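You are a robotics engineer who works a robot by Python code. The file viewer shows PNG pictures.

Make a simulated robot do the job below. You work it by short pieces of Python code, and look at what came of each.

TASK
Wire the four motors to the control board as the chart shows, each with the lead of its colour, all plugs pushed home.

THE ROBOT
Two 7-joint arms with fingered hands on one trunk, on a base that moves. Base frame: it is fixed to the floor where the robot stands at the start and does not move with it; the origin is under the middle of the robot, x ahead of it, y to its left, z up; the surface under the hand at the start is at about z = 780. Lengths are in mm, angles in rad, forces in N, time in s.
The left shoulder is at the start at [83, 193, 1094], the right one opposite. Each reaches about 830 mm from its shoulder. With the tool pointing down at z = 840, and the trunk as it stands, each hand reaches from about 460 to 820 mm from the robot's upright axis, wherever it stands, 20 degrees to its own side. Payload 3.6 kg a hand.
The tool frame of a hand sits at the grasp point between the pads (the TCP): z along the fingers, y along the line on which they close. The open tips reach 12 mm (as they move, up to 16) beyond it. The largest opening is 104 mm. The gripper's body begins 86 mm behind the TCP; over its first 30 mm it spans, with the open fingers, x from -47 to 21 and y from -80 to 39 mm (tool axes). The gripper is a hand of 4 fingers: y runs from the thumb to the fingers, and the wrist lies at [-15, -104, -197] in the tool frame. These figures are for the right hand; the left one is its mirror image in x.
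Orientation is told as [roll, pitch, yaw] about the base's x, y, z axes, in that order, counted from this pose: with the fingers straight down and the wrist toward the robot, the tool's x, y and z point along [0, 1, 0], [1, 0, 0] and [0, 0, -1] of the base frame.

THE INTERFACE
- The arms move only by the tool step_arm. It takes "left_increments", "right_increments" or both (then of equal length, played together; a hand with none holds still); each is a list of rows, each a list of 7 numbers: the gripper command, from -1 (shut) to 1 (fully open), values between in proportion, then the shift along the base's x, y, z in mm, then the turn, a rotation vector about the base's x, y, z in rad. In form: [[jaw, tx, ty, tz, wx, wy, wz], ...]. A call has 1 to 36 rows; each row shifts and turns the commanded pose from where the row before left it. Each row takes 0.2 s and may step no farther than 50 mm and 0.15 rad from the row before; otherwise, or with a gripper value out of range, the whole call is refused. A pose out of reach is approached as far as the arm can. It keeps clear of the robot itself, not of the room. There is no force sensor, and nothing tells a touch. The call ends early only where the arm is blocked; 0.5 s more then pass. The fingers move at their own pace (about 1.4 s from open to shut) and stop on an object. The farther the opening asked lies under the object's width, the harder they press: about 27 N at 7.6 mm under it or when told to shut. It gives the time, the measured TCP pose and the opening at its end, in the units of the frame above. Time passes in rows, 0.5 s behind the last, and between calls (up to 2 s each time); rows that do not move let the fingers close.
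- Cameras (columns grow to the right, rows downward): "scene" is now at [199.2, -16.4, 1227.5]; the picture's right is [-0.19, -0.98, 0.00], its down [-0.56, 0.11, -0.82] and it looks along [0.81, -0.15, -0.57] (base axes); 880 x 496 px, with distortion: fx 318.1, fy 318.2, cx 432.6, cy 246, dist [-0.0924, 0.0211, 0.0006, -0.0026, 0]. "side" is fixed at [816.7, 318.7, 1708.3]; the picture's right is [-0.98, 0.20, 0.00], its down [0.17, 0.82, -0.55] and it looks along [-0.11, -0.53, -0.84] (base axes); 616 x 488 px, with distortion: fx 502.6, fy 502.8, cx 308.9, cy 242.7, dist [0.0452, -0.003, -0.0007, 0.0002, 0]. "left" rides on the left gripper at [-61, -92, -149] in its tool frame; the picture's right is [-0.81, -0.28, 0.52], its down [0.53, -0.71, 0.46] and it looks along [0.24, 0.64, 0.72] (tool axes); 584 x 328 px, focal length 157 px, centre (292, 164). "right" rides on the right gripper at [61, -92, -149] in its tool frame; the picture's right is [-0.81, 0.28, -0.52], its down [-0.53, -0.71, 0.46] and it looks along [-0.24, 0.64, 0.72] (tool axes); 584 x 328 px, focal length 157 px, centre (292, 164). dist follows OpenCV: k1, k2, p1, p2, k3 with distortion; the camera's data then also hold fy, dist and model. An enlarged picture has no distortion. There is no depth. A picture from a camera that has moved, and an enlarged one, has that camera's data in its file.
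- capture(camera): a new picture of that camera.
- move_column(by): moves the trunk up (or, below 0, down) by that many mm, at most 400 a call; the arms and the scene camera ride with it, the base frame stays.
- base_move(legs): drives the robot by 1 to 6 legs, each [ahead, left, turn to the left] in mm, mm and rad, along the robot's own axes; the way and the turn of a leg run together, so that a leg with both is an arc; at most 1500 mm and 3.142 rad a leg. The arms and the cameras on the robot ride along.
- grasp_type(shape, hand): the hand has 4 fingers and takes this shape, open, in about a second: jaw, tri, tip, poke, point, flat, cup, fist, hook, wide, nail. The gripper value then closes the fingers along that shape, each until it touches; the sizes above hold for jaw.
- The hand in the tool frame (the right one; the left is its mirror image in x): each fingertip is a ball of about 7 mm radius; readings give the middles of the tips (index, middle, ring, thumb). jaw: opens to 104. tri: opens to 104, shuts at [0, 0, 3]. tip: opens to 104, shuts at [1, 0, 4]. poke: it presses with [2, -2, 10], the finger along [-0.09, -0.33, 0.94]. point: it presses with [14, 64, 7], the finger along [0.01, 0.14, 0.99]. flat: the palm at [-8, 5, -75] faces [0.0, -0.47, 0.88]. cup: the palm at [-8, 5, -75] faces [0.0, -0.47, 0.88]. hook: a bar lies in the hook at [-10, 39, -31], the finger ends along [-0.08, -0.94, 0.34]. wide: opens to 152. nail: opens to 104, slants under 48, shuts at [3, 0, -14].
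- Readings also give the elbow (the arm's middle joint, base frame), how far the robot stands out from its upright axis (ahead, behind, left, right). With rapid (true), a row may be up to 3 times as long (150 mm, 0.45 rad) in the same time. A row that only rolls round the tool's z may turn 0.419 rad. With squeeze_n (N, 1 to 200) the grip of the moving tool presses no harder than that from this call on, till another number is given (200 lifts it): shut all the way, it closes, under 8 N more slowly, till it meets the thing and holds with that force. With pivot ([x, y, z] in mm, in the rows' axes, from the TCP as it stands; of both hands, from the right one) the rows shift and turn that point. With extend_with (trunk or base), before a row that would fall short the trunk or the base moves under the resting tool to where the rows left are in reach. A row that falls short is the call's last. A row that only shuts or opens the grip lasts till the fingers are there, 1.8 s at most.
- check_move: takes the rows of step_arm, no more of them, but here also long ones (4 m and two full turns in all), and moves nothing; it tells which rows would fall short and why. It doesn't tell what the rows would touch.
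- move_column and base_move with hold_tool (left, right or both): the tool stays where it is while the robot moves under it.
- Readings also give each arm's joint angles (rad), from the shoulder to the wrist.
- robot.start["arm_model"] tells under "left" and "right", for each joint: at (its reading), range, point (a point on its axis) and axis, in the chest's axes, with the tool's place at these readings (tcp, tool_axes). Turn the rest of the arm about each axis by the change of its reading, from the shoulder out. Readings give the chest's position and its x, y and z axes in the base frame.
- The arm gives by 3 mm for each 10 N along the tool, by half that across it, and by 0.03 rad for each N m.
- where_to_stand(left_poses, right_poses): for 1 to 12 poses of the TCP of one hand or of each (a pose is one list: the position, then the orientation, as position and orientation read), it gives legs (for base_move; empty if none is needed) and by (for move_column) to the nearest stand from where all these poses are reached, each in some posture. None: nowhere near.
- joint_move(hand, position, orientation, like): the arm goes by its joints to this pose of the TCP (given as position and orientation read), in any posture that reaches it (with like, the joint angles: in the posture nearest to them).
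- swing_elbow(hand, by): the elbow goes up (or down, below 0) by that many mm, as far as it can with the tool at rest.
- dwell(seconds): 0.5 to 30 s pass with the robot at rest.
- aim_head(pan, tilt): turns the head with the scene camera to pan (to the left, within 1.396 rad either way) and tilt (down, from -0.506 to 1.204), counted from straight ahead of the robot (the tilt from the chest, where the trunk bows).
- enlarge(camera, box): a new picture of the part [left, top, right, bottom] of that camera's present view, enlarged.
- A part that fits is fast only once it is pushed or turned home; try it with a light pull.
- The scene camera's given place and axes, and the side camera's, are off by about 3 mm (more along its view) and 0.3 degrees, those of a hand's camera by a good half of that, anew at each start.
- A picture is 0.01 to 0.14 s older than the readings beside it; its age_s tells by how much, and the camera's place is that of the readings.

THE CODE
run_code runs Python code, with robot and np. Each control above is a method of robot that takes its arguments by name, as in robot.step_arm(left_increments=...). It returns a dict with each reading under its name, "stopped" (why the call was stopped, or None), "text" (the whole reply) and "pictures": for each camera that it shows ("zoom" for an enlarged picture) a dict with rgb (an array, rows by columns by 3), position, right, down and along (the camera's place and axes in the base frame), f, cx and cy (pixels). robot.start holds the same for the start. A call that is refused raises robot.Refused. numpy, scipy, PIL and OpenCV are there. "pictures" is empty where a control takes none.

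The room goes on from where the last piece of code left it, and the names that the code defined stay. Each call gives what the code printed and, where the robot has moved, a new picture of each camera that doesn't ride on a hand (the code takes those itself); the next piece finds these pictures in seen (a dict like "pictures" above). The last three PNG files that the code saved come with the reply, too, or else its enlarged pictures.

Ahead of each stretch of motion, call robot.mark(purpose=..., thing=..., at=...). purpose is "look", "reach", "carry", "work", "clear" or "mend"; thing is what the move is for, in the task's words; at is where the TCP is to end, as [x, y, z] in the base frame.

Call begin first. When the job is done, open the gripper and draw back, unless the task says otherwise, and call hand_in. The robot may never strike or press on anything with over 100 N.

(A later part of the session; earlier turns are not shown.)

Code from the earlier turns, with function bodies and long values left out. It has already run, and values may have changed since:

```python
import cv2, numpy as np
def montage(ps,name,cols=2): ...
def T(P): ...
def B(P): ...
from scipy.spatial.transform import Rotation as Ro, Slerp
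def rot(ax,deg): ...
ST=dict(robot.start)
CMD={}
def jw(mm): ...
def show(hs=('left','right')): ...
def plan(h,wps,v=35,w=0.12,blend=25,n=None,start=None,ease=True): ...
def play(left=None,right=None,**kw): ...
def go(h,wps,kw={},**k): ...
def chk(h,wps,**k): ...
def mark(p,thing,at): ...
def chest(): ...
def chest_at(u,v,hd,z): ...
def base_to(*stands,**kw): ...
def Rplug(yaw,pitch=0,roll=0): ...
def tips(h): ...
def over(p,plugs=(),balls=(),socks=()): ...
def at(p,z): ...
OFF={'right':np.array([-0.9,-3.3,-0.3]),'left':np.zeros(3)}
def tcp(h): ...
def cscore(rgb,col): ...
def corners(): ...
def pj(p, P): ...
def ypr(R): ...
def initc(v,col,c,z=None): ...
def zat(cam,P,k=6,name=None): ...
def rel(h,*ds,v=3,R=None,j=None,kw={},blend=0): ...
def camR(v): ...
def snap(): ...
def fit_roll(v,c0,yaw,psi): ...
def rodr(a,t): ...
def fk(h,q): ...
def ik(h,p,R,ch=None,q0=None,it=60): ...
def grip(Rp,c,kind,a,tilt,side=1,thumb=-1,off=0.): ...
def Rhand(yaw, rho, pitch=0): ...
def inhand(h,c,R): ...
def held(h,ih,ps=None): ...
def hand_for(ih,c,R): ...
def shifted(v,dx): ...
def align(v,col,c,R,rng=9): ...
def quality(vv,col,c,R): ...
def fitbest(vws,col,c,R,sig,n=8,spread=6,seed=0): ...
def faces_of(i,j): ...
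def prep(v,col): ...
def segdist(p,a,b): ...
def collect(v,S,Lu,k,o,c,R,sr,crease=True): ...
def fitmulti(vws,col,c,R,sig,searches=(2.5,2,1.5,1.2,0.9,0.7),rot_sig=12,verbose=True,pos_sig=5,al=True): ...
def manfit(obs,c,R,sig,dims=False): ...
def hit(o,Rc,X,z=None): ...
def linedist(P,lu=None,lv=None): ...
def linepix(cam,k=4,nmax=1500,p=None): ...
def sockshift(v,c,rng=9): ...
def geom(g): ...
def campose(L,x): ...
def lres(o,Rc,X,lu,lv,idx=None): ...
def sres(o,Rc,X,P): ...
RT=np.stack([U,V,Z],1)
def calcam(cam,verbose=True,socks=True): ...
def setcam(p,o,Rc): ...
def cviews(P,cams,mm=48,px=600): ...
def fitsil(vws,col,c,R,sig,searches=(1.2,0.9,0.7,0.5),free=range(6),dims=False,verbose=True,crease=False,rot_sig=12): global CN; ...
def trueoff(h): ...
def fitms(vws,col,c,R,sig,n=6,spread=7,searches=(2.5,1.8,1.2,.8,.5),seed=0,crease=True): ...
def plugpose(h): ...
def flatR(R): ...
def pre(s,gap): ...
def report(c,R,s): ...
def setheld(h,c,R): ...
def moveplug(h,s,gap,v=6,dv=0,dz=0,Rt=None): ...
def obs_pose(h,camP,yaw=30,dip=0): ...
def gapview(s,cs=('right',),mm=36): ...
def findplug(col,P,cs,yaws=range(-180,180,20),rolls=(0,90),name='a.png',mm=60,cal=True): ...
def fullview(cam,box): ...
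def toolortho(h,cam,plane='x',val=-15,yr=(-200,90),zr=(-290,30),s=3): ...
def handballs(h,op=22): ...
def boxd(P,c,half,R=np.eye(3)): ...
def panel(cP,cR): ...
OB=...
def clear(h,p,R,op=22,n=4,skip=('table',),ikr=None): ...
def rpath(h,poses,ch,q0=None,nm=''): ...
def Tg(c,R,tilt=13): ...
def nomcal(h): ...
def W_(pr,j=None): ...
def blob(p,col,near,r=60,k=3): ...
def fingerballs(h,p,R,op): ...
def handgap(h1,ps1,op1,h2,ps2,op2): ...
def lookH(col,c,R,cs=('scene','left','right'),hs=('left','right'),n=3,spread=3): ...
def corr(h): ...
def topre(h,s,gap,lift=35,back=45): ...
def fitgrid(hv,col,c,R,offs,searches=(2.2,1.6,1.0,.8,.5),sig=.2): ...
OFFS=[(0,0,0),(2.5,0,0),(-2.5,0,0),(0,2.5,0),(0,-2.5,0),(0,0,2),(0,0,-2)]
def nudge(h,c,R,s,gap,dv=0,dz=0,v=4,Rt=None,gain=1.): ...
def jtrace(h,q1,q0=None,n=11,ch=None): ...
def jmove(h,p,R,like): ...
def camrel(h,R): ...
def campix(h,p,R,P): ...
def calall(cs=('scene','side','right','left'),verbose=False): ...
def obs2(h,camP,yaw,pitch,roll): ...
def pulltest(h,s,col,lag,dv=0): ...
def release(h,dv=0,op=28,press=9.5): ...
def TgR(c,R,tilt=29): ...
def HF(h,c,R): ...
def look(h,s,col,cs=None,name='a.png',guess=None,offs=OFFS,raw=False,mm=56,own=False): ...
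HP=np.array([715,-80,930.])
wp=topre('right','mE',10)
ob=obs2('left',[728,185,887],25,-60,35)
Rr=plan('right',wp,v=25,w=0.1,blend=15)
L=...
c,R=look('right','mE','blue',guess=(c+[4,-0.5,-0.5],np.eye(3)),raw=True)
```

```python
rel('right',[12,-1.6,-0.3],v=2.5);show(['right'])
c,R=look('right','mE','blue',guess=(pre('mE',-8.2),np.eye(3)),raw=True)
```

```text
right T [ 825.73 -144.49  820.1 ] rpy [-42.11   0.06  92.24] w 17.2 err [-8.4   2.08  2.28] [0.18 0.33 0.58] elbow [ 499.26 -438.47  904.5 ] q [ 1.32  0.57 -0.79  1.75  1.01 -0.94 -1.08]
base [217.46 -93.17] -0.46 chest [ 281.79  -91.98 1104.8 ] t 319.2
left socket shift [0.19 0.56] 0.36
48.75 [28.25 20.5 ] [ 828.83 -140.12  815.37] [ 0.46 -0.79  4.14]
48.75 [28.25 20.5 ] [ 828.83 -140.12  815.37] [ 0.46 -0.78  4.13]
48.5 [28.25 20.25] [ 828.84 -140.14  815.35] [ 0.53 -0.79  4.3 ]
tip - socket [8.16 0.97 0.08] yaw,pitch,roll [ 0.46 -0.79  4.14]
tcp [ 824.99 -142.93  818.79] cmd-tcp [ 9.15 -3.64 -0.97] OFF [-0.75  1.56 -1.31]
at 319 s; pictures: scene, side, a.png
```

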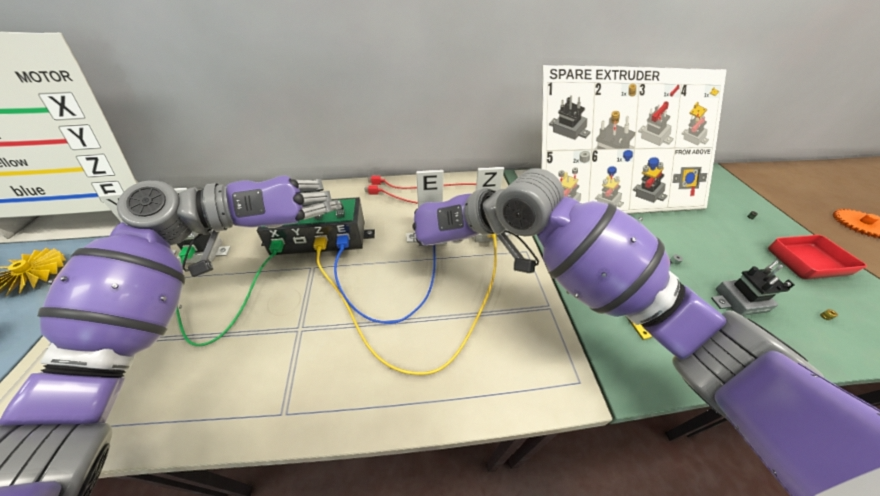

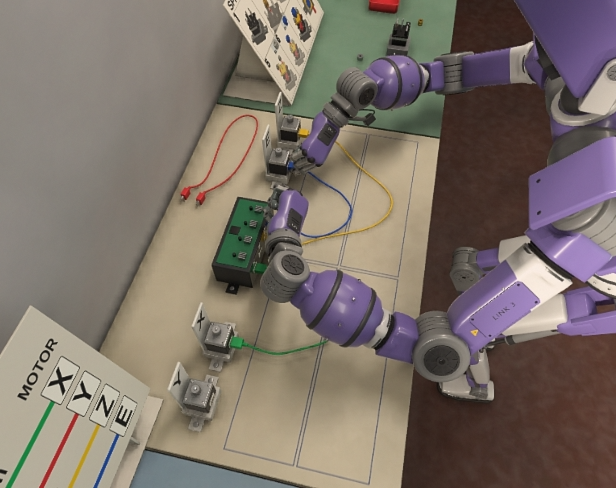

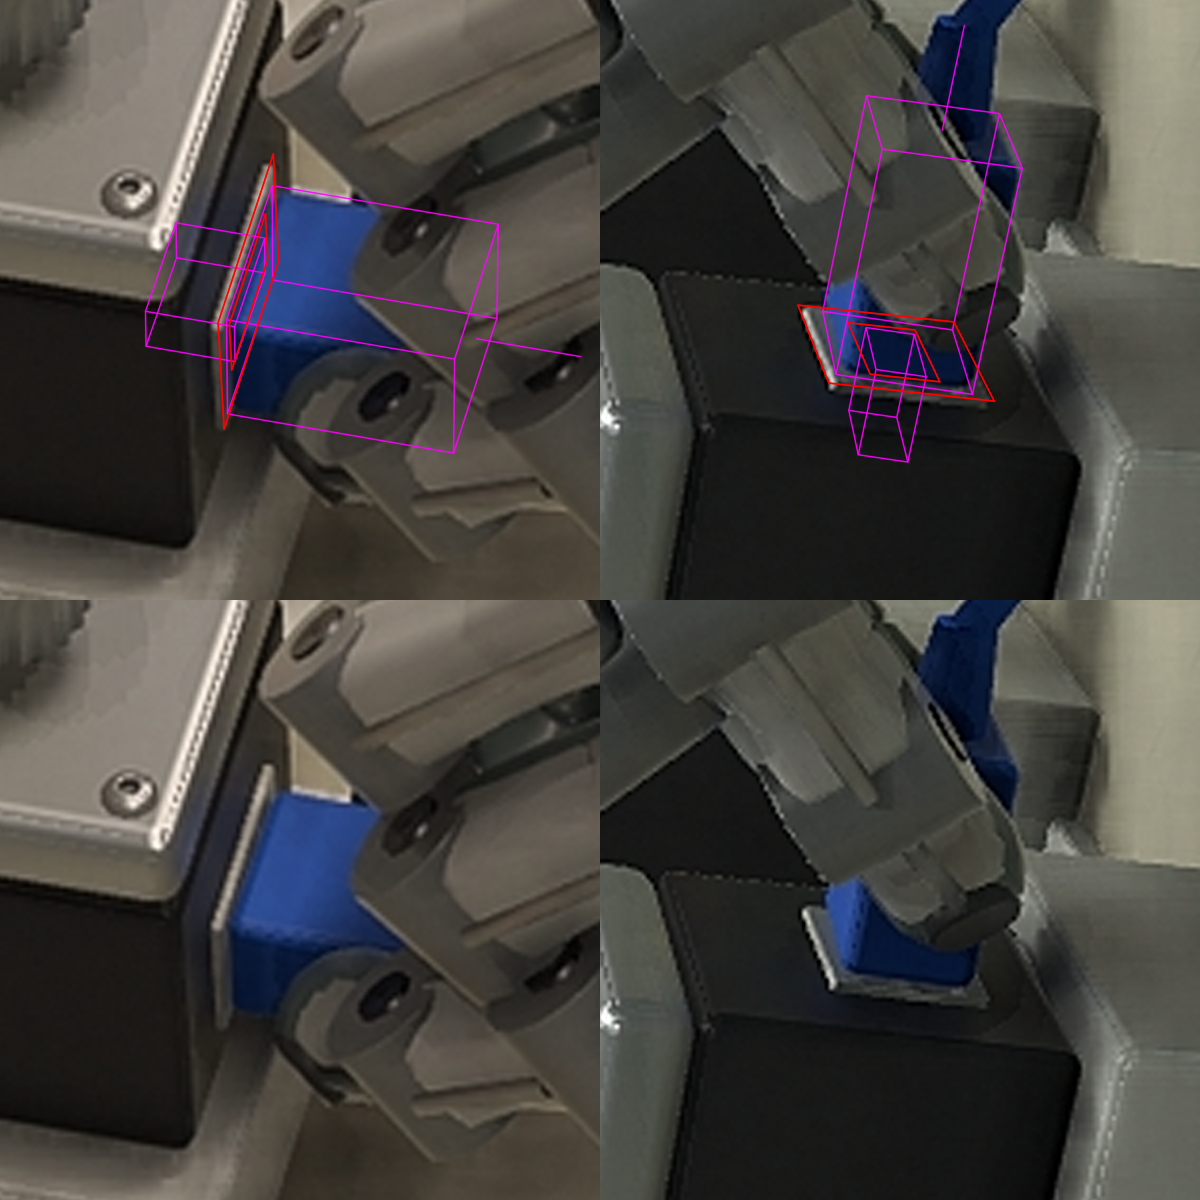

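```python
rel('right',[-13.8,1.6,0.2],v=4)
c,R=look('right','mE','blue',guess=(pre('mE',-8.1),np.eye(3)),raw=True,offs=OFFS[:3])
cr2,Rr2=findplug('red',[1019,-22,789],('side','scene'),yaws=range(60,121,10),rolls=(90,),name='b.png',mm=70)
cr1,Rr1=findplug('red',[1057,-28,789],('side','scene'),yaws=range(60,121,10),rolls=(90,),name='c.png',mm=70)
```

```text
left socket shift [0.28 0.84] 0.35
51.0 [31. 20.] [ 828.72 -140.3   815.38] [ 1.03 -1.35 -3.82]
51.0 [31. 20.] [ 828.72 -140.3   815.38] [ 1.03 -1.35 -3.82]
51.0 [31. 20.] [ 828.73 -140.32  815.36] [ 1.03 -1.32 -3.9 ]
tip - socket [8.05 0.98 0.28] yaw,pitch,roll [ 1.03 -1.35 -3.82]
tcp [ 821.13 -143.12  817.39] cmd-tcp [-0.79 -1.85  0.63] OFF [-0.75  1.56 -1.31]
104.0 [45.5 58.5] [1020.14  -21.12  789.38] [81.85  0.08 88.93]
104.0 [45.5 58.5] [1020.14  -21.12  789.38] [81.85  0.08 88.93]
104.0 [45.5 58.5] [1020.14  -21.12  789.38] [81.85  0.08 88.93]
70.75 [41.25 29.5 ] [1059.47  -26.47  789.4 ] [81.98  0.24 89.23]
70.75 [41.25 29.5 ] [1059.47  -26.47  789.4 ] [81.98  0.24 89.23]
70.75 [41.25 29.5 ] [1059.47  -26.47  789.4 ] [81.98  0.24 89.23]
at 321 s; pictures: scene, side, a.png, b.png, c.png
```

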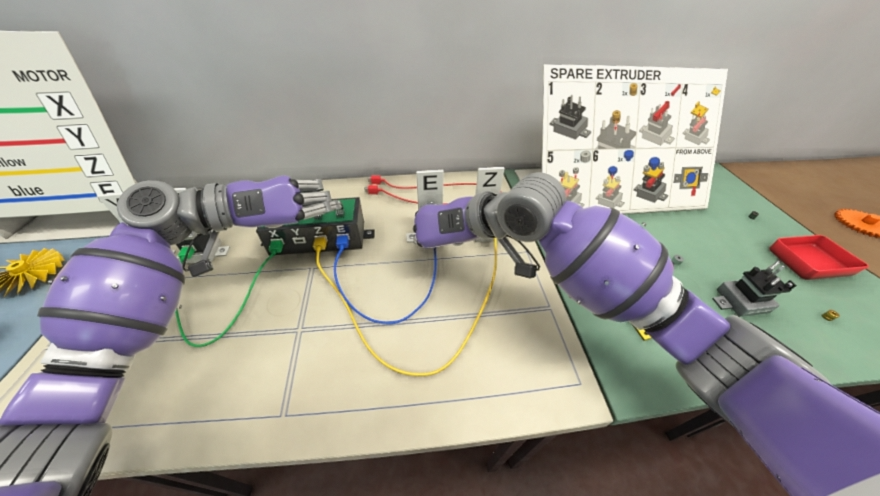

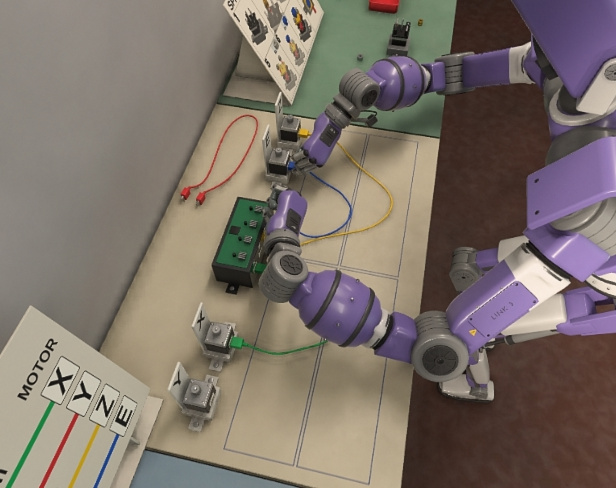

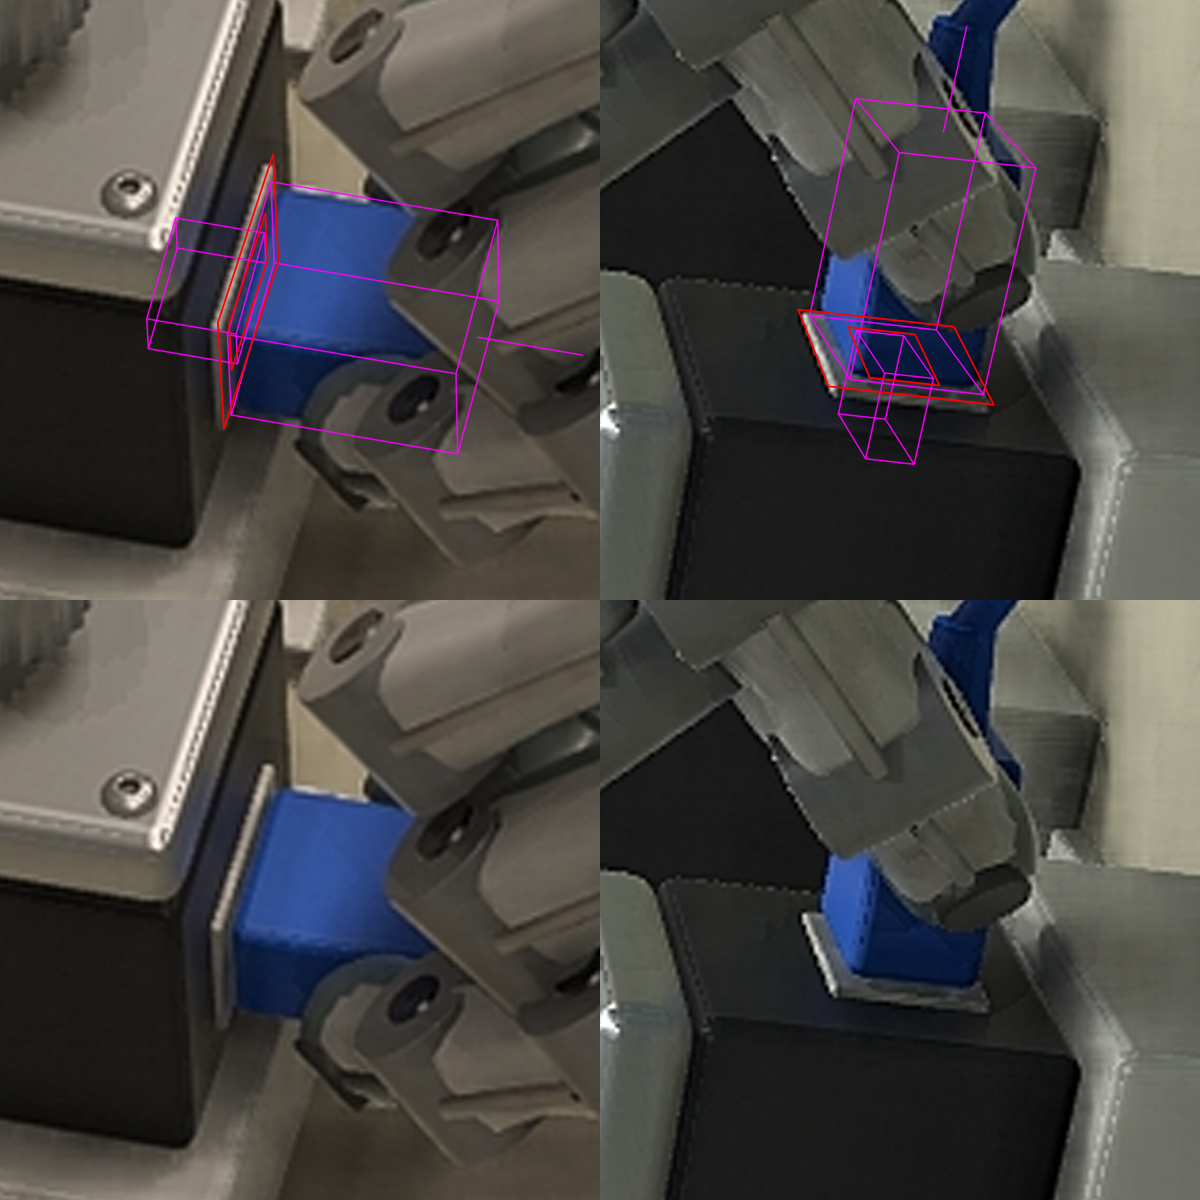

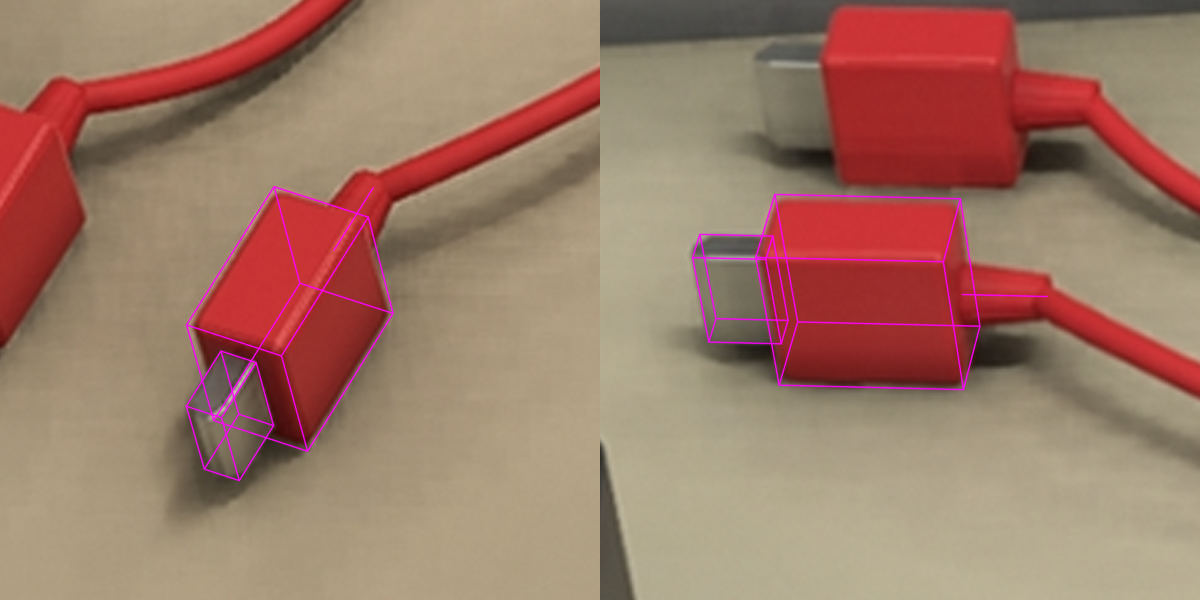

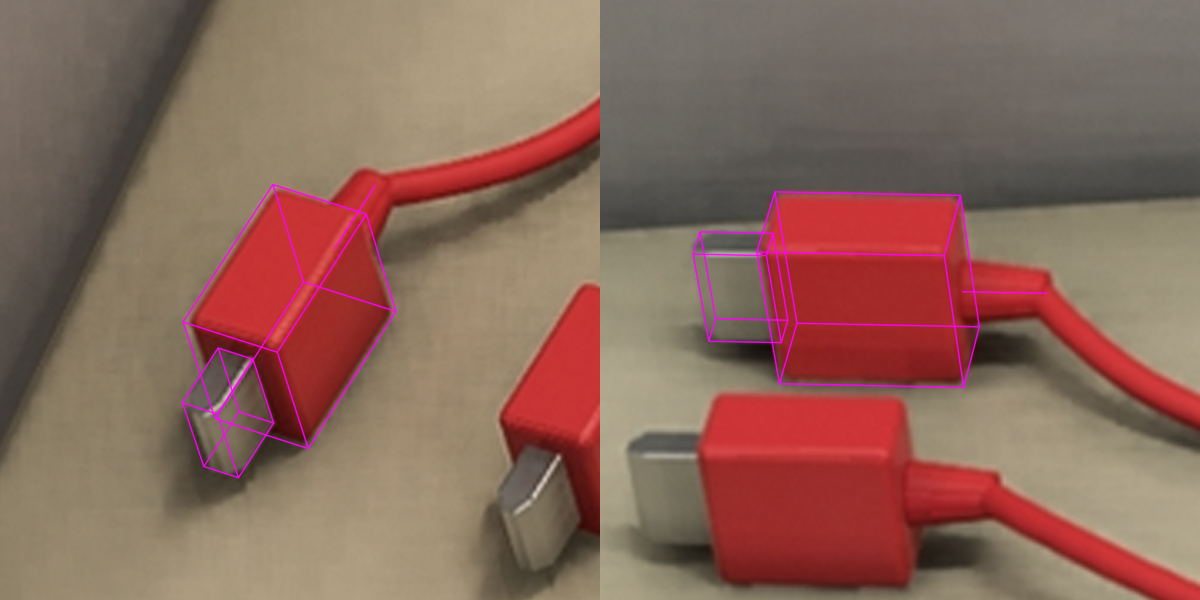

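```python
Rr_=Rplug(81.9,0,90);cr2=at(cr2,789.1)
gR=grip(rot(Rr_[:,0],0)@Rr_,cr2,'T',5.2,15,1,-1,off=1.4)
for b in((288,-93),(288,-40)):
    ch=chest_at(*b,0,1104);print(b)
    q=rpath('left',[(np.array([930,20,990.]),gR[1]),gR,Tg([1010,-30,1000],Rplug(82,0,85),15),Tg([1000,-20,1270],Rplug(80,-10,35),15),Tg([975,-15,1465],Rplug(75,-15,-5),15),Tg([780,-20,1490],Rplug(68,-15,-5),15)],ch,[1.6,.4,-1,1.2,.9,-1.2,.7])
rpath('left',[(np.array([790,40,950.]),CMD['left'][1]),(np.array([860,20,990.]),gR[1])],chest())
chk('left',[([800,40,945],None,None),([860,20,990],gR[1],None)]);
```

```text
(288, -93)
 0 [930.  20. 990.] err 0.0 marg 0.72 [ 2.02  0.68 -1.11  1.53  1.23 -1.29  0.74] elb [ 629.  274. 1074.] wr [ 836.  100. 1177.] [(113, 'wall'), (118, 'board')]
 1 [1021.  -15.  794.] err 0.0 marg 0.72 [ 1.77  0.31 -1.13  0.86  1.1  -0.88  0.41] elb [658. 171. 994.] wr [927.  65. 981.] [(22, 'wall'), (40, 'board')]
 2 [1011.  -23. 1005.] err 0.0 marg 0.8 [ 2.06  0.4  -1.06  1.12  1.12 -1.2   0.58] elb [ 667.  197. 1082.] wr [ 900.   58. 1182.] [(37, 'wall'), (150, 'board')]
 3 [ 997.  -13. 1274.] err 0.0 marg 0.88 [ 2.09  0.48 -0.71  1.5   0.72 -0.94  0.43] elb [ 656.  226. 1099.] wr [ 798.   84. 1307.] [(72, 'wall'), (281, 'labX')]
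 4 [ 972.   -7. 1466.] err 0.0 marg 0.74 [ 2.19  0.33 -0.46  1.17  1.44 -0.41 -0.67] elb [ 667.  190. 1132.] wr [ 826.  130. 1367.] [(104, 'wall'), (310, 'labX')]
 5 [ 778.  -12. 1491.] err 0.0 marg 0.68 [ 2.14  0.5  -0.31  1.83  1.   -0.75  0.14] elb [ 648.  241. 1120.] wr [ 649.  142. 1392.] [(298, 'wall'), (343, 'labX')]
(288, -40)
 0 [930.  20. 990.] err 0.0 marg 0.71 [ 2.05  0.56 -1.16  1.51  1.18 -1.3   0.85] elb [ 647.  296. 1079.] wr [ 836.  100. 1177.] [(113, 'wall'), (118, 'board')]
 1 [1021.  -15.  794.] err 0.0 marg 0.6 [ 1.81  0.2  -1.19  0.8   1.07 -0.86  0.5 ] elb [ 666.  189. 1000.] wr [927.  65. 981.] [(22, 'wall'), (40, 'board')]
 2 [1011.  -23. 1005.] err 0.0 marg 0.69 [ 2.09  0.29 -1.12  1.06  1.09 -1.18  0.66] elb [ 676.  216. 1089.] wr [ 900.   58. 1182.] [(37, 'wall'), (150, 'board')]
 3 [ 997.  -13. 1274.] err 0.0 marg 0.78 [ 2.12  0.38 -0.78  1.47  0.61 -0.96  0.53] elb [ 667.  248. 1107.] wr [ 798.   84. 1307.] [(72, 'wall'), (277, 'labX')]
 4 [ 972.   -7. 1466.] err 0.0 marg 0.69 [ 2.27  0.34 -0.71  1.17  1.27 -0.24 -0.35] elb [ 665.  239. 1153.] wr [ 826.  130. 1367.] [(104, 'wall'), (308, 'chart')]
 5 [ 778.  -12. 1491.] err 0.0 marg 0.67 [ 2.18  0.39 -0.39  1.84  0.8  -0.76  0.26] elb [ 661.  261. 1129.] wr [ 649.  142. 1392.] [(298, 'wall'), (340, 'labX')]
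 0 [790.  40. 950.] err 0.0 marg 0.79 [ 1.1   0.63 -0.14  1.7   1.88 -1.22 -1.79] elb [457. 280. 888.] wr [ 713.  239. 1017.] [(82, 'board'), (152, 'labX')]
 1 [860.  20. 990.] err 0.0 marg 0.7 [ 2.    0.68 -1.08  1.55  1.22 -1.31  0.75] elb [ 562.  275. 1070.] wr [ 766.  100. 1177.] [(118, 'board'), (148, 'labE')]
every row is in reach
left fingertips at the last pose, as now bent (base frame): [[809.0, -344.0, 987.0], [801.0, -313.0, 1034.0], [808.0, -297.0, 1037.0], [776.0, -323.0, 988.0]]
at 321 s; pictures: scene, side
```

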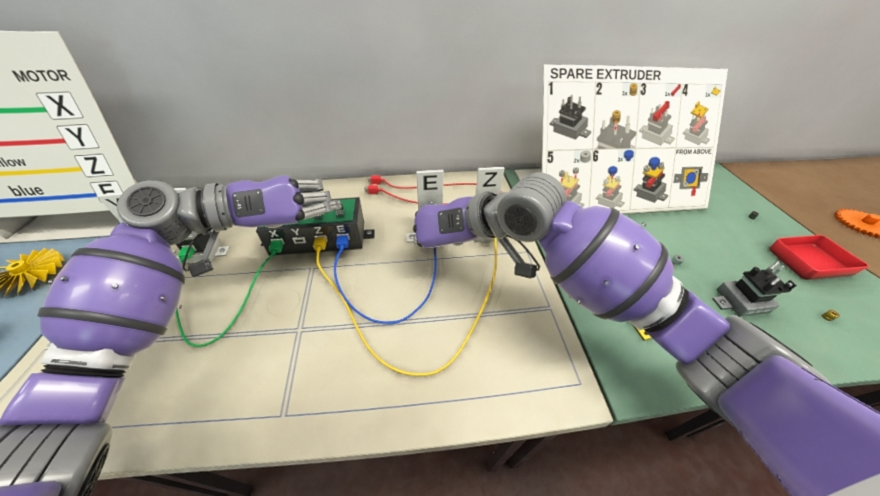

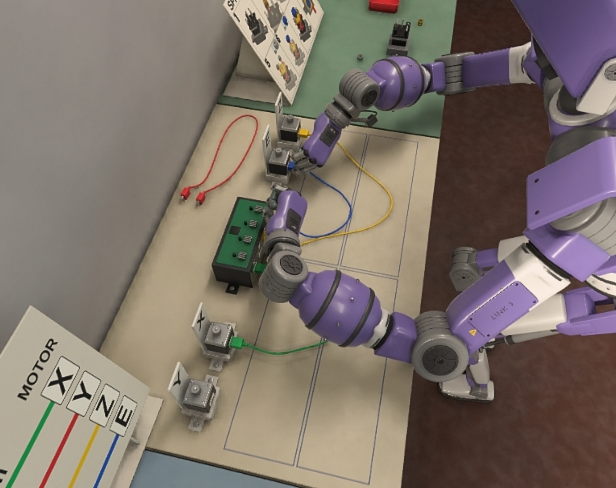

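```python
release('right',dv=-1.5)
p,R=CMD['right'];zt=(RT.T@R)[:,2];p0=T(p)
gi=grip(Rplug(25,-3,35),HP,'W',-5,42,1,-1)
mark('clear','blue plug in motor E',[680,-260,995])
Rr=plan('right',[(p0-45*zt,None,None),(p0-75*zt+[-10,-20,25],None,None),([680,-260,995],gi[1],jw(29))],v=30,w=0.11)
L=plan('left',[([815,35,950],None,None),([860,10,990],gR[1],jw(22))],v=30,w=0.12)
play(left=L,right=Rr);show()
calall(('side','scene'));hv=cviews(pre('mE',-8.3)+[4,0,0],('side','scene'),mm=44);montage(hv,'b.png')
mark('reach','red lead: nearer plug',gR[0])
base_to((288,-93,0));show()
go('left',[(gR[0]+[-15,5,120],gR[1],None),(gR[0]+[0,0,60],None,None),(gR[0]+[0,0,26],None,None)],v=30);show(['left'])
calall(('scene',));nomcal('left');hv=cviews(cr2,('side','scene','left'),mm=70)
montage([over(v,[(cr2,Rr_)],balls=tips('left')[[0,3]]+OFF['left']) for v in hv],'a.png',3);print((tips('left')[[0,3]]+OFF['left']-cr2)@Rr_,OFF)
```

```text
left T [860.56  11.67 989.5 ] rpy [-15.01   0.29  -8.08] w 22.7 err [ 0.56  1.67 -0.5 ] [0.03 0.29 0.02] elbow [ 576.01  219.21 1000.3 ] q [ 1.73  0.45 -0.59  1.54  0.9  -1.61  0.6 ]
right T [ 679.56 -261.43  995.9 ] rpy [-45.49 -35.18 117.11] w 29.0 err [-0.44 -1.43  0.9 ] [0.15 0.23 0.11] elbow [ 385.85 -540.74  934.5 ] q [ 0.93  0.96 -0.06  1.92  2.32 -1.2  -1.62]
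base [217.55 -93.13] -0.46 chest [ 284.42  -92.23 1104.6 ] t 329.5
left T [930.15  16.53 989.5 ] rpy [-15.01   0.11  -7.62] w 22.7 err [0. 0. 0.] [0. 0. 0.] elbow [646.72 222.06 999.6 ] q [ 1.73  0.45 -0.59  1.54  0.9  -1.6   0.6 ]
right T [ 751.98 -257.28  995.5 ] rpy [-45.44 -35.12 117.63] w 29.0 err [0. 0. 0.] [0. 0. 0.] elbow [ 461.34 -537.07  933.3 ] q [ 0.93  0.96 -0.06  1.92  2.32 -1.2  -1.62]
base [288.9 -90. ] -0.23 chest [ 355.19  -91.   1105.3 ] t 330.8
left T [1018.59  -15.09  820.6 ] rpy [-15.13   0.    -8.31] w 22.7 err [-2.43 -0.09  0.43] [-0.12  0.02 -0.21] elbow [651.13 152.49 966.3 ] q [ 1.64  0.23 -0.67  0.94  0.77 -1.11  0.31]
base [289.26 -90.06] -0.23 chest [ 355.19  -91.   1105.4 ] t 333.1
[[  7.15  27.15  16.28]
 [  7.49  27.51 -21.01]] {'right': array([-0.75,  1.56, -1.31]), 'left': array([ 1.38,  2.05, -1.14])}
at 333 s; pictures: scene, side, b.png, a.png
```

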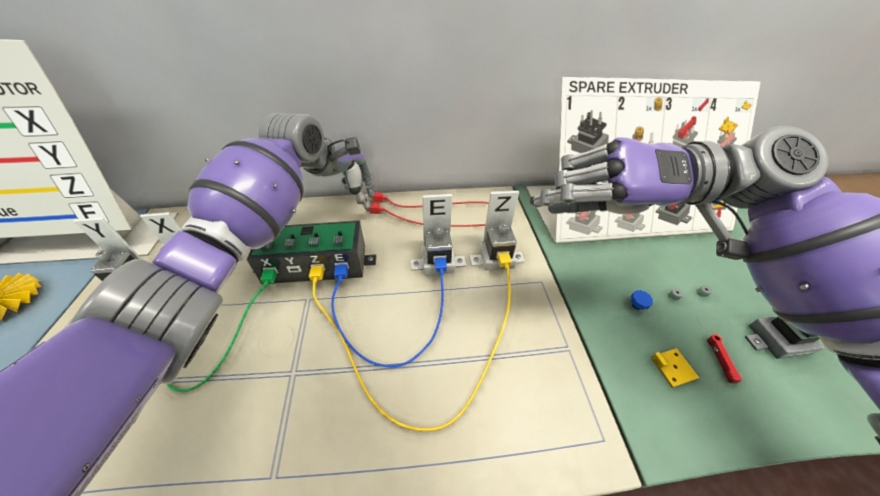

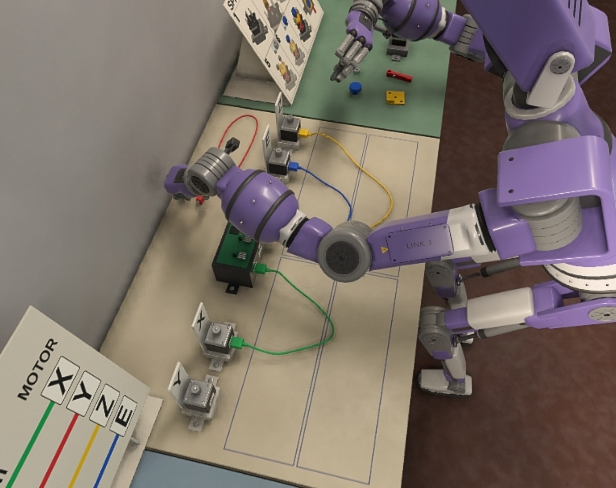

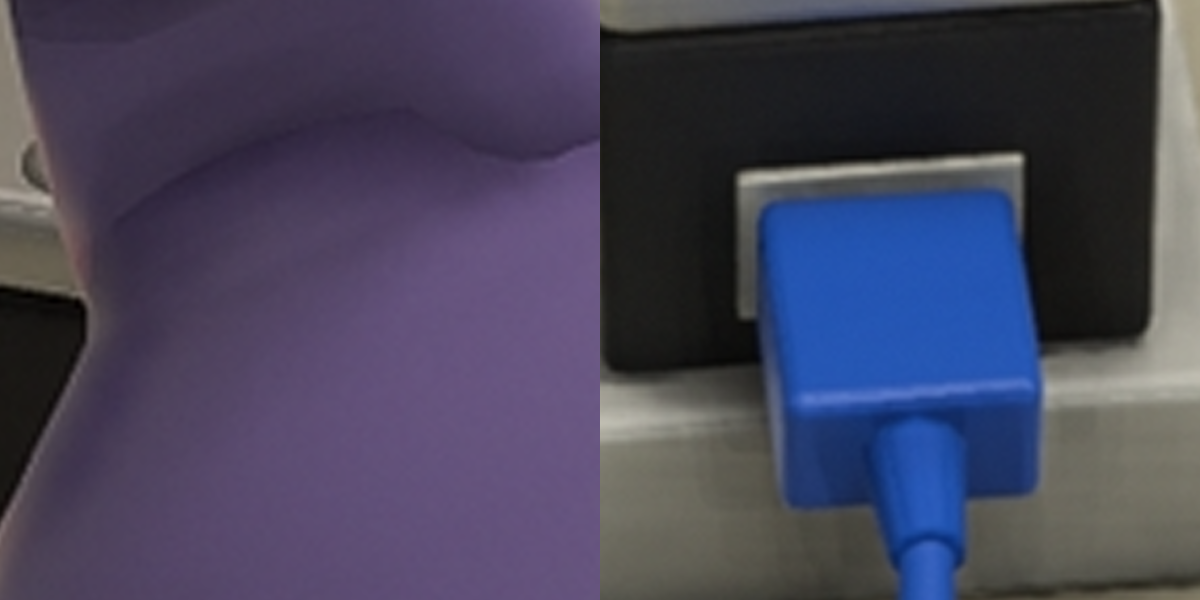

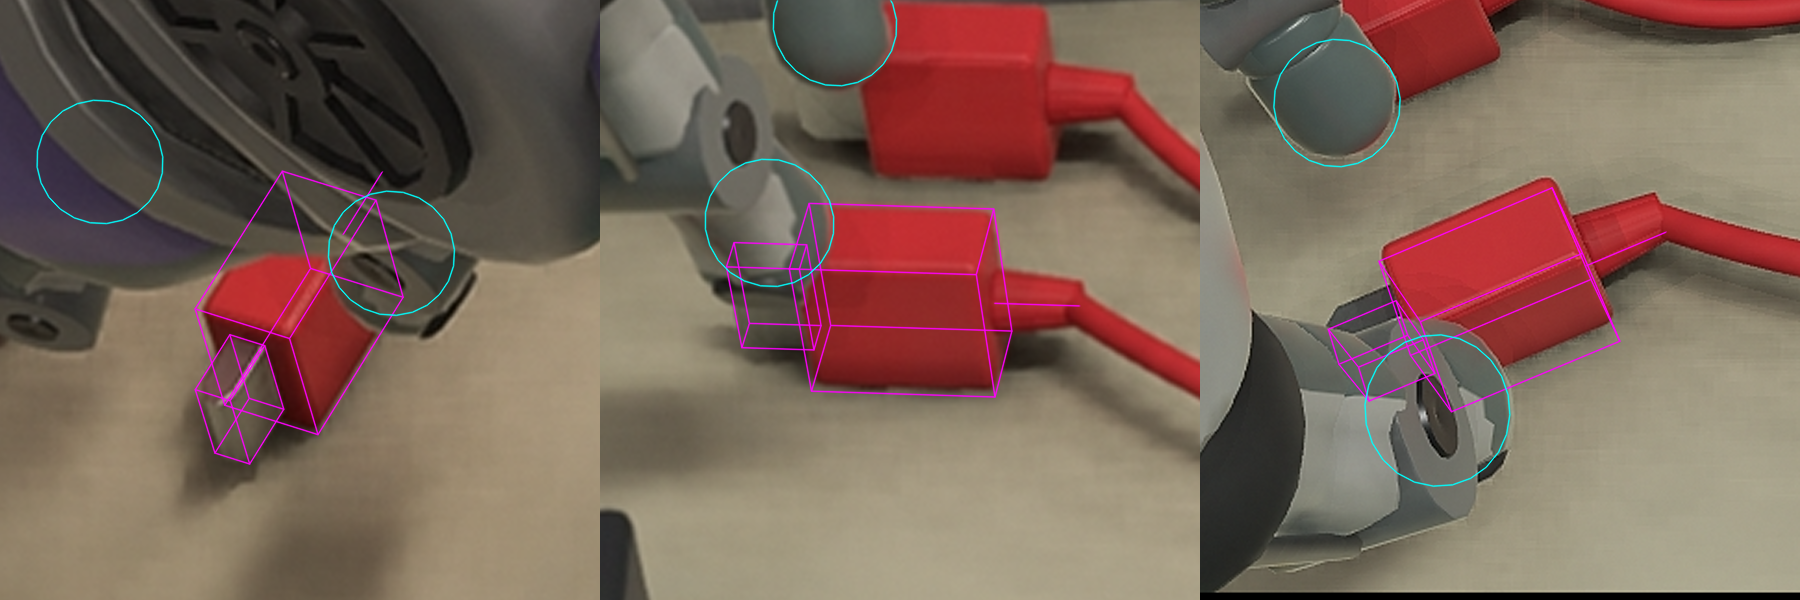

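```python
OFF['left']=OFF['left']+[-1.4,0,0.5]
dl=Rr_@np.array([-2.0,0,3.7]);rel('left',dl+[0,0,-9],[0,0,-17.2],v=9,blend=4);show(['left'])
calall(('scene',));nomcal('left');hv=cviews(cr2,('side','scene','left'),mm=70)
cf=fitsil(hv[2:],'red',cr2,Rr_,[.01],(2.5,1.5,1,.6),free=(0,1),verbose=True)[0]
montage([over(v,[(cr2,Rr_)],balls=tips('left')[[0,3]]+OFF['left']) for v in hv],'a.png',3);print((tips('left')[[0,3]]+OFF['left']-cr2)@Rr_,(tips('left')[[0,3]]+OFF['left']-cf)@Rr_)
```

```text
left T [1024.24  -17.93  793.9 ] rpy [-15.13   0.    -8.31] w 22.9 err [-0.15 -0.43 -0.07] [-0.12  0.02 -0.21] elbow [653.51 143.25 959.3 ] q [ 1.63  0.19 -0.67  0.85  0.77 -1.03  0.27]
base [289.21 -89.97] -0.23 chest [ 355.1   -91.04 1105.4 ] t 334.5
n [78] mad 0.087 c [1021.74  -20.78  789.1 ] ypr [81.9  0.  90. ] off [[-0.0, -0.0]] 
[[  4.94   0.95  20.89]
 [  5.27   1.31 -16.4 ]] [[  4.38   0.95  19.36]
 [  4.71   1.31 -17.94]]
at 335 s; pictures: scene, side, a.png
```

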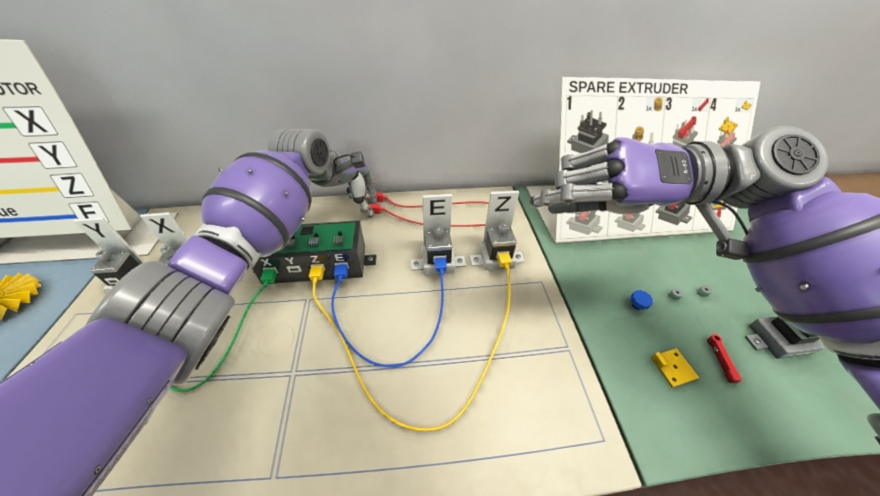

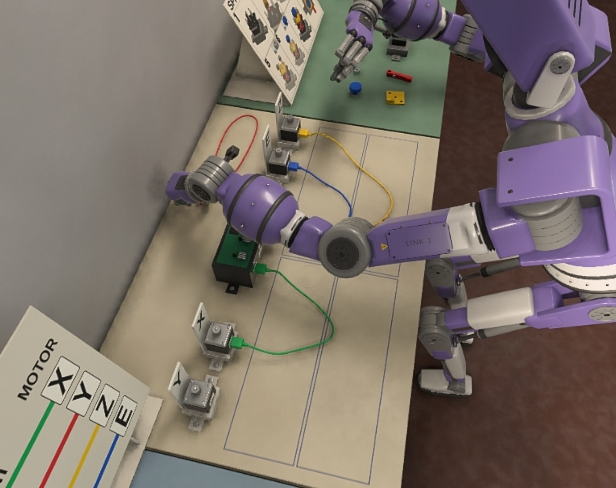

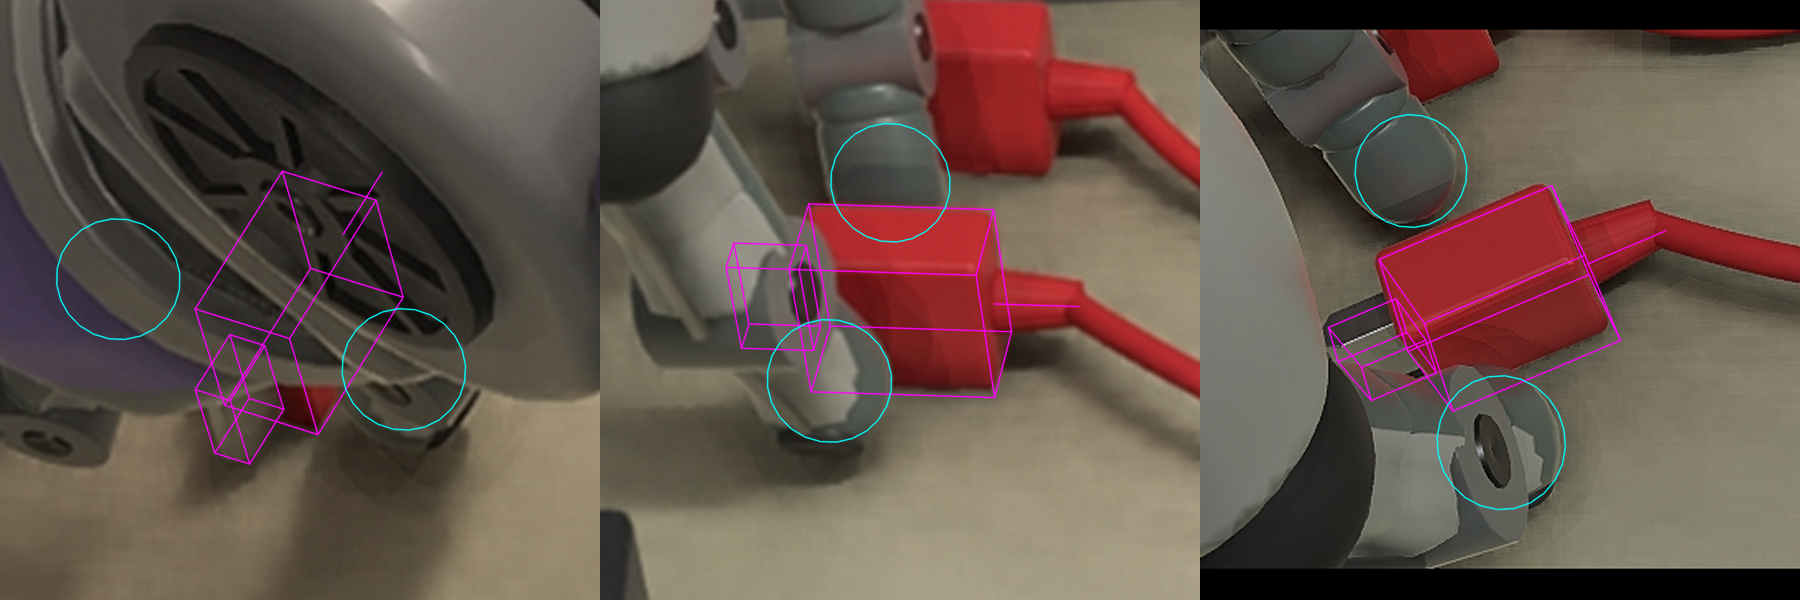

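```python
import inspect
print(show())
```

```text
left T [1024.24  -17.93  793.9 ] rpy [-15.13   0.    -8.31] w 22.9 err [-0.15 -0.43 -0.07] [-0.12  0.02 -0.21] elbow [653.51 143.25 959.3 ] q [ 1.63  0.19 -0.67  0.85  0.77 -1.03  0.27]
right T [ 751.89 -257.32  995.8 ] rpy [-45.44 -35.12 117.63] w 29.0 err [-0.09 -0.04  0.3 ] [0. 0. 0.] elbow [ 465.77 -539.14  934.8 ] q [ 0.93  0.96 -0.06  1.92  2.32 -1.2  -1.62]
base [289.21 -89.97] -0.23 chest [ 355.1   -91.04 1105.4 ] t 334.5
None
at 335 s; pictures: none, as the robot has not moved
```

```python
print(cr2,ypr(Rr_),OFF, corr('left'))
print({k:v for k,v in OB.items()})
```

```text
[1020.14  -21.12  789.1 ] [81.9  0.  90. ] {'right': array([-0.75,  1.56, -1.31]), 'left': array([-0.02,  2.05, -0.64])} [ 0.18 -1.62  0.71]
{'board': (array([880,  83, 820]), array([40, 87, 40]), array([[1., 0., 0.],
       [0., 1., 0.],
       [0., 0., 1.]])), 'wall': (array([1190,    0, 1000]), array([ 100, 2000, 1000]), array([[1., 0., 0.],
       [0., 1., 0.],
       [0., 0., 1.]])), 'table': (array([790,   0, 730]), array([ 300, 2000,   50]), array([[1., 0., 0.],
       [0., 1., 0.],
       [0., 0., 1.]])), 'labX': (array([889.  , 307.35, 844.  ]), array([ 2.5, 24. , 64. ]), array([[1., 0., 0.],
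       [0., 1., 0.],
       [0., 0., 1.]])), 'motX': (array([864.  , 308.35, 815.  ]), array([23, 25, 40]), array([[1., 0., 0.],
       [0., 1., 0.],
       [0., 0., 1.]])), 'labY': (array([889.  , 417.36, 844.  ]), array([ 2.5, 24. , 64. ]), array([[1., 0., 0.],
       [0., 1., 0.],
       [0., 0., 1.]])), 'motY': (array([864.  , 418.36, 815.  ]), array([23, 25, 40]), array([[1., 0., 0.],
       [0., 1., 0.],
       [0., 0., 1.]])), 'labE': (array([ 889.  , -141.93,  844.  ]), array([ 2.5, 24. , 64. ]), array([[1., 0., 0.],
       [0., 1., 0.],
       [0., 0., 1.]])), 'motE': (array([ 864.  , -140.93,  815.  ]), array([23, 25, 40]), array([[1., 0., 0.],
       [0., 1., 0.],
       [0., 0., 1.]])), 'labZ': (array([ 889.  , -251.94,  844.  ]), array([ 2.5, 24. , 64. ]), array([[1., 0., 0.],
       [0., 1., 0.],
       [0., 0., 1.]])), 'motZ': (array([ 864.  , -250.94,  815.  ]), array([23, 25, 40]), array([[1., 0., 0.],
       [0., 1., 0.],
       [0., 0., 1.]])), 'chart': (array([981.81, 635.39, 988.04]), array([  4.  , 207.  , 147.48]), array([[ 0.96, -0.  ,  0.27],
       [ 0.  ,  1.  , -0.  ],
       [-0.27,  0.  ,  0.96]])), 'chartbase': (array([995.76, 635.98, 815.73]), array([ 64, 207,  30]), array([[ 1., -0.,  0.],
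       [ 0.,  1., -0.],
       [-0.,  0.,  1.]])), 'chart2': (array([ 968.2 , -587.79,  910.8 ]), array([  3.  , 211.24, 151.16]), array([[-0.87,  0.  ,  0.5 ],
       [-0.  , -1.  ,  0.  ],
       [ 0.5 ,  0.  ,  0.87]]))}
at 335 s; pictures: none, as the robot has not moved
```

```python
mark('reach','red lead plug',tcp('left'))
play(left=[[-1,0,0,0,0,0,0]],squeeze_n=14)
show()
c,R=lookH('red',cr2,Rr_,cs=('scene','left'),hs=('left',))
print(c,ypr(R))
```

```text
left T [1024.43  -17.62  793.6 ] rpy [-15.13   0.    -8.31] w 6.6 err [ 0.04 -0.12 -0.37] [-0.12  0.02 -0.21] elbow [653.51 143.25 959.3 ] q [ 1.63  0.19 -0.67  0.85  0.77 -1.03  0.27]
right T [ 751.98 -257.28  995.7 ] rpy [-45.44 -35.12 117.63] w 29.0 err [0.  0.  0.2] [0. 0. 0.] elbow [ 465.77 -539.14  934.8 ] q [ 0.93  0.96 -0.06  1.92  2.32 -1.2  -1.62]
base [289.21 -89.97] -0.23 chest [ 355.19  -91.   1105.4 ] t 336.1
no lines for left
44.25 [14.75 29.5 ] [1022.75  -22.85  789.36] [82.1   2.33 91.19]
44.25 [14.75 29.5 ] [1022.74  -22.85  789.37] [82.29  2.18 91.26]
44.0 [14.75 29.25] [1022.75  -22.85  789.35] [82.22  2.24 91.36]
left tips in plug frame [[-1.3, 2.3, 7.5], [10.9, 0.9, -10.4]] tcp [7.3 3.9 0.6] OFF [-0.   2.1 -0.6]
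[1022.75  -22.85  789.36] [82.1   2.33 91.19]
at 337 s; pictures: scene, side, a.png
```

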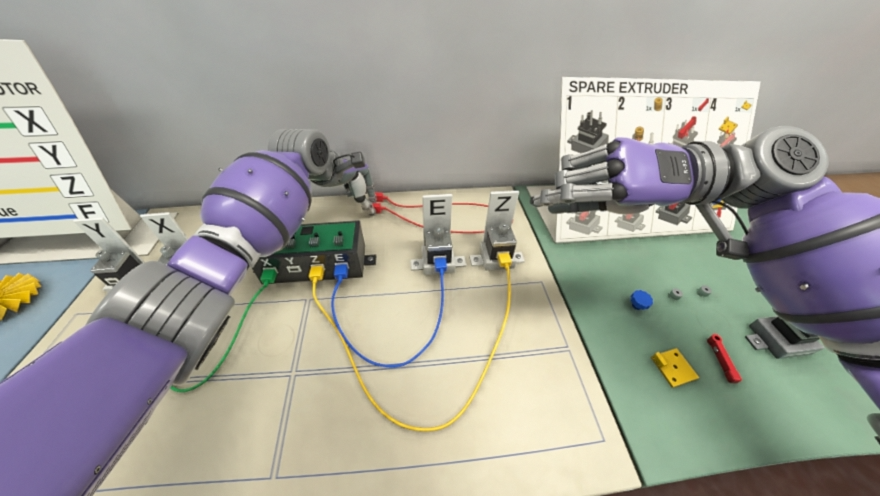

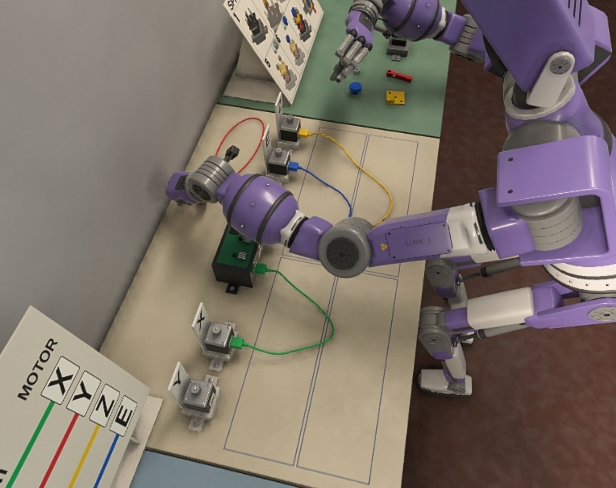

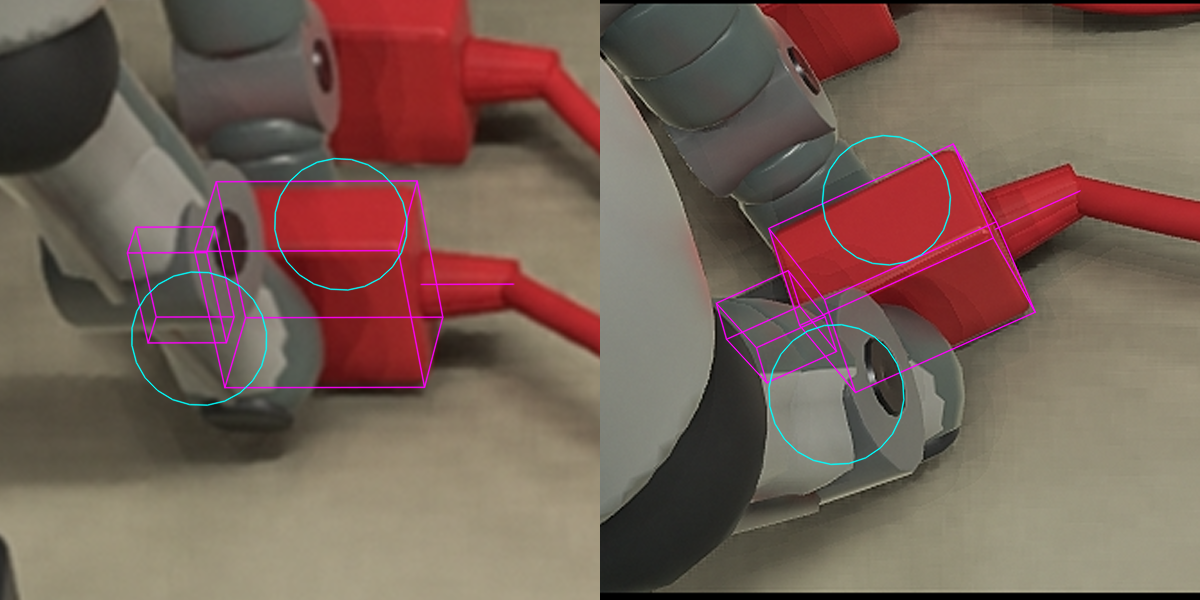

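```python
print(ST['left_fingertips'], ST['left_grip_width'])
r=robot.capture(camera='left'); 
print(r.get('left_fingertips'), r.get('left_grip_width'))
print(r['text'][:1500])
vs=cviews(c,('scene','left','side'),mm=90)
montage([v['rgb'] for v in vs],'a.png',3)
```

```text
[[-7.9, 7.0, 3.6], [8.8, -3.4, -52.2], [25.3, -7.4, -61.0], [4.1, -11.1, 1.9]] 6.6
None None
taken
at 337 s; pictures: a.png
```

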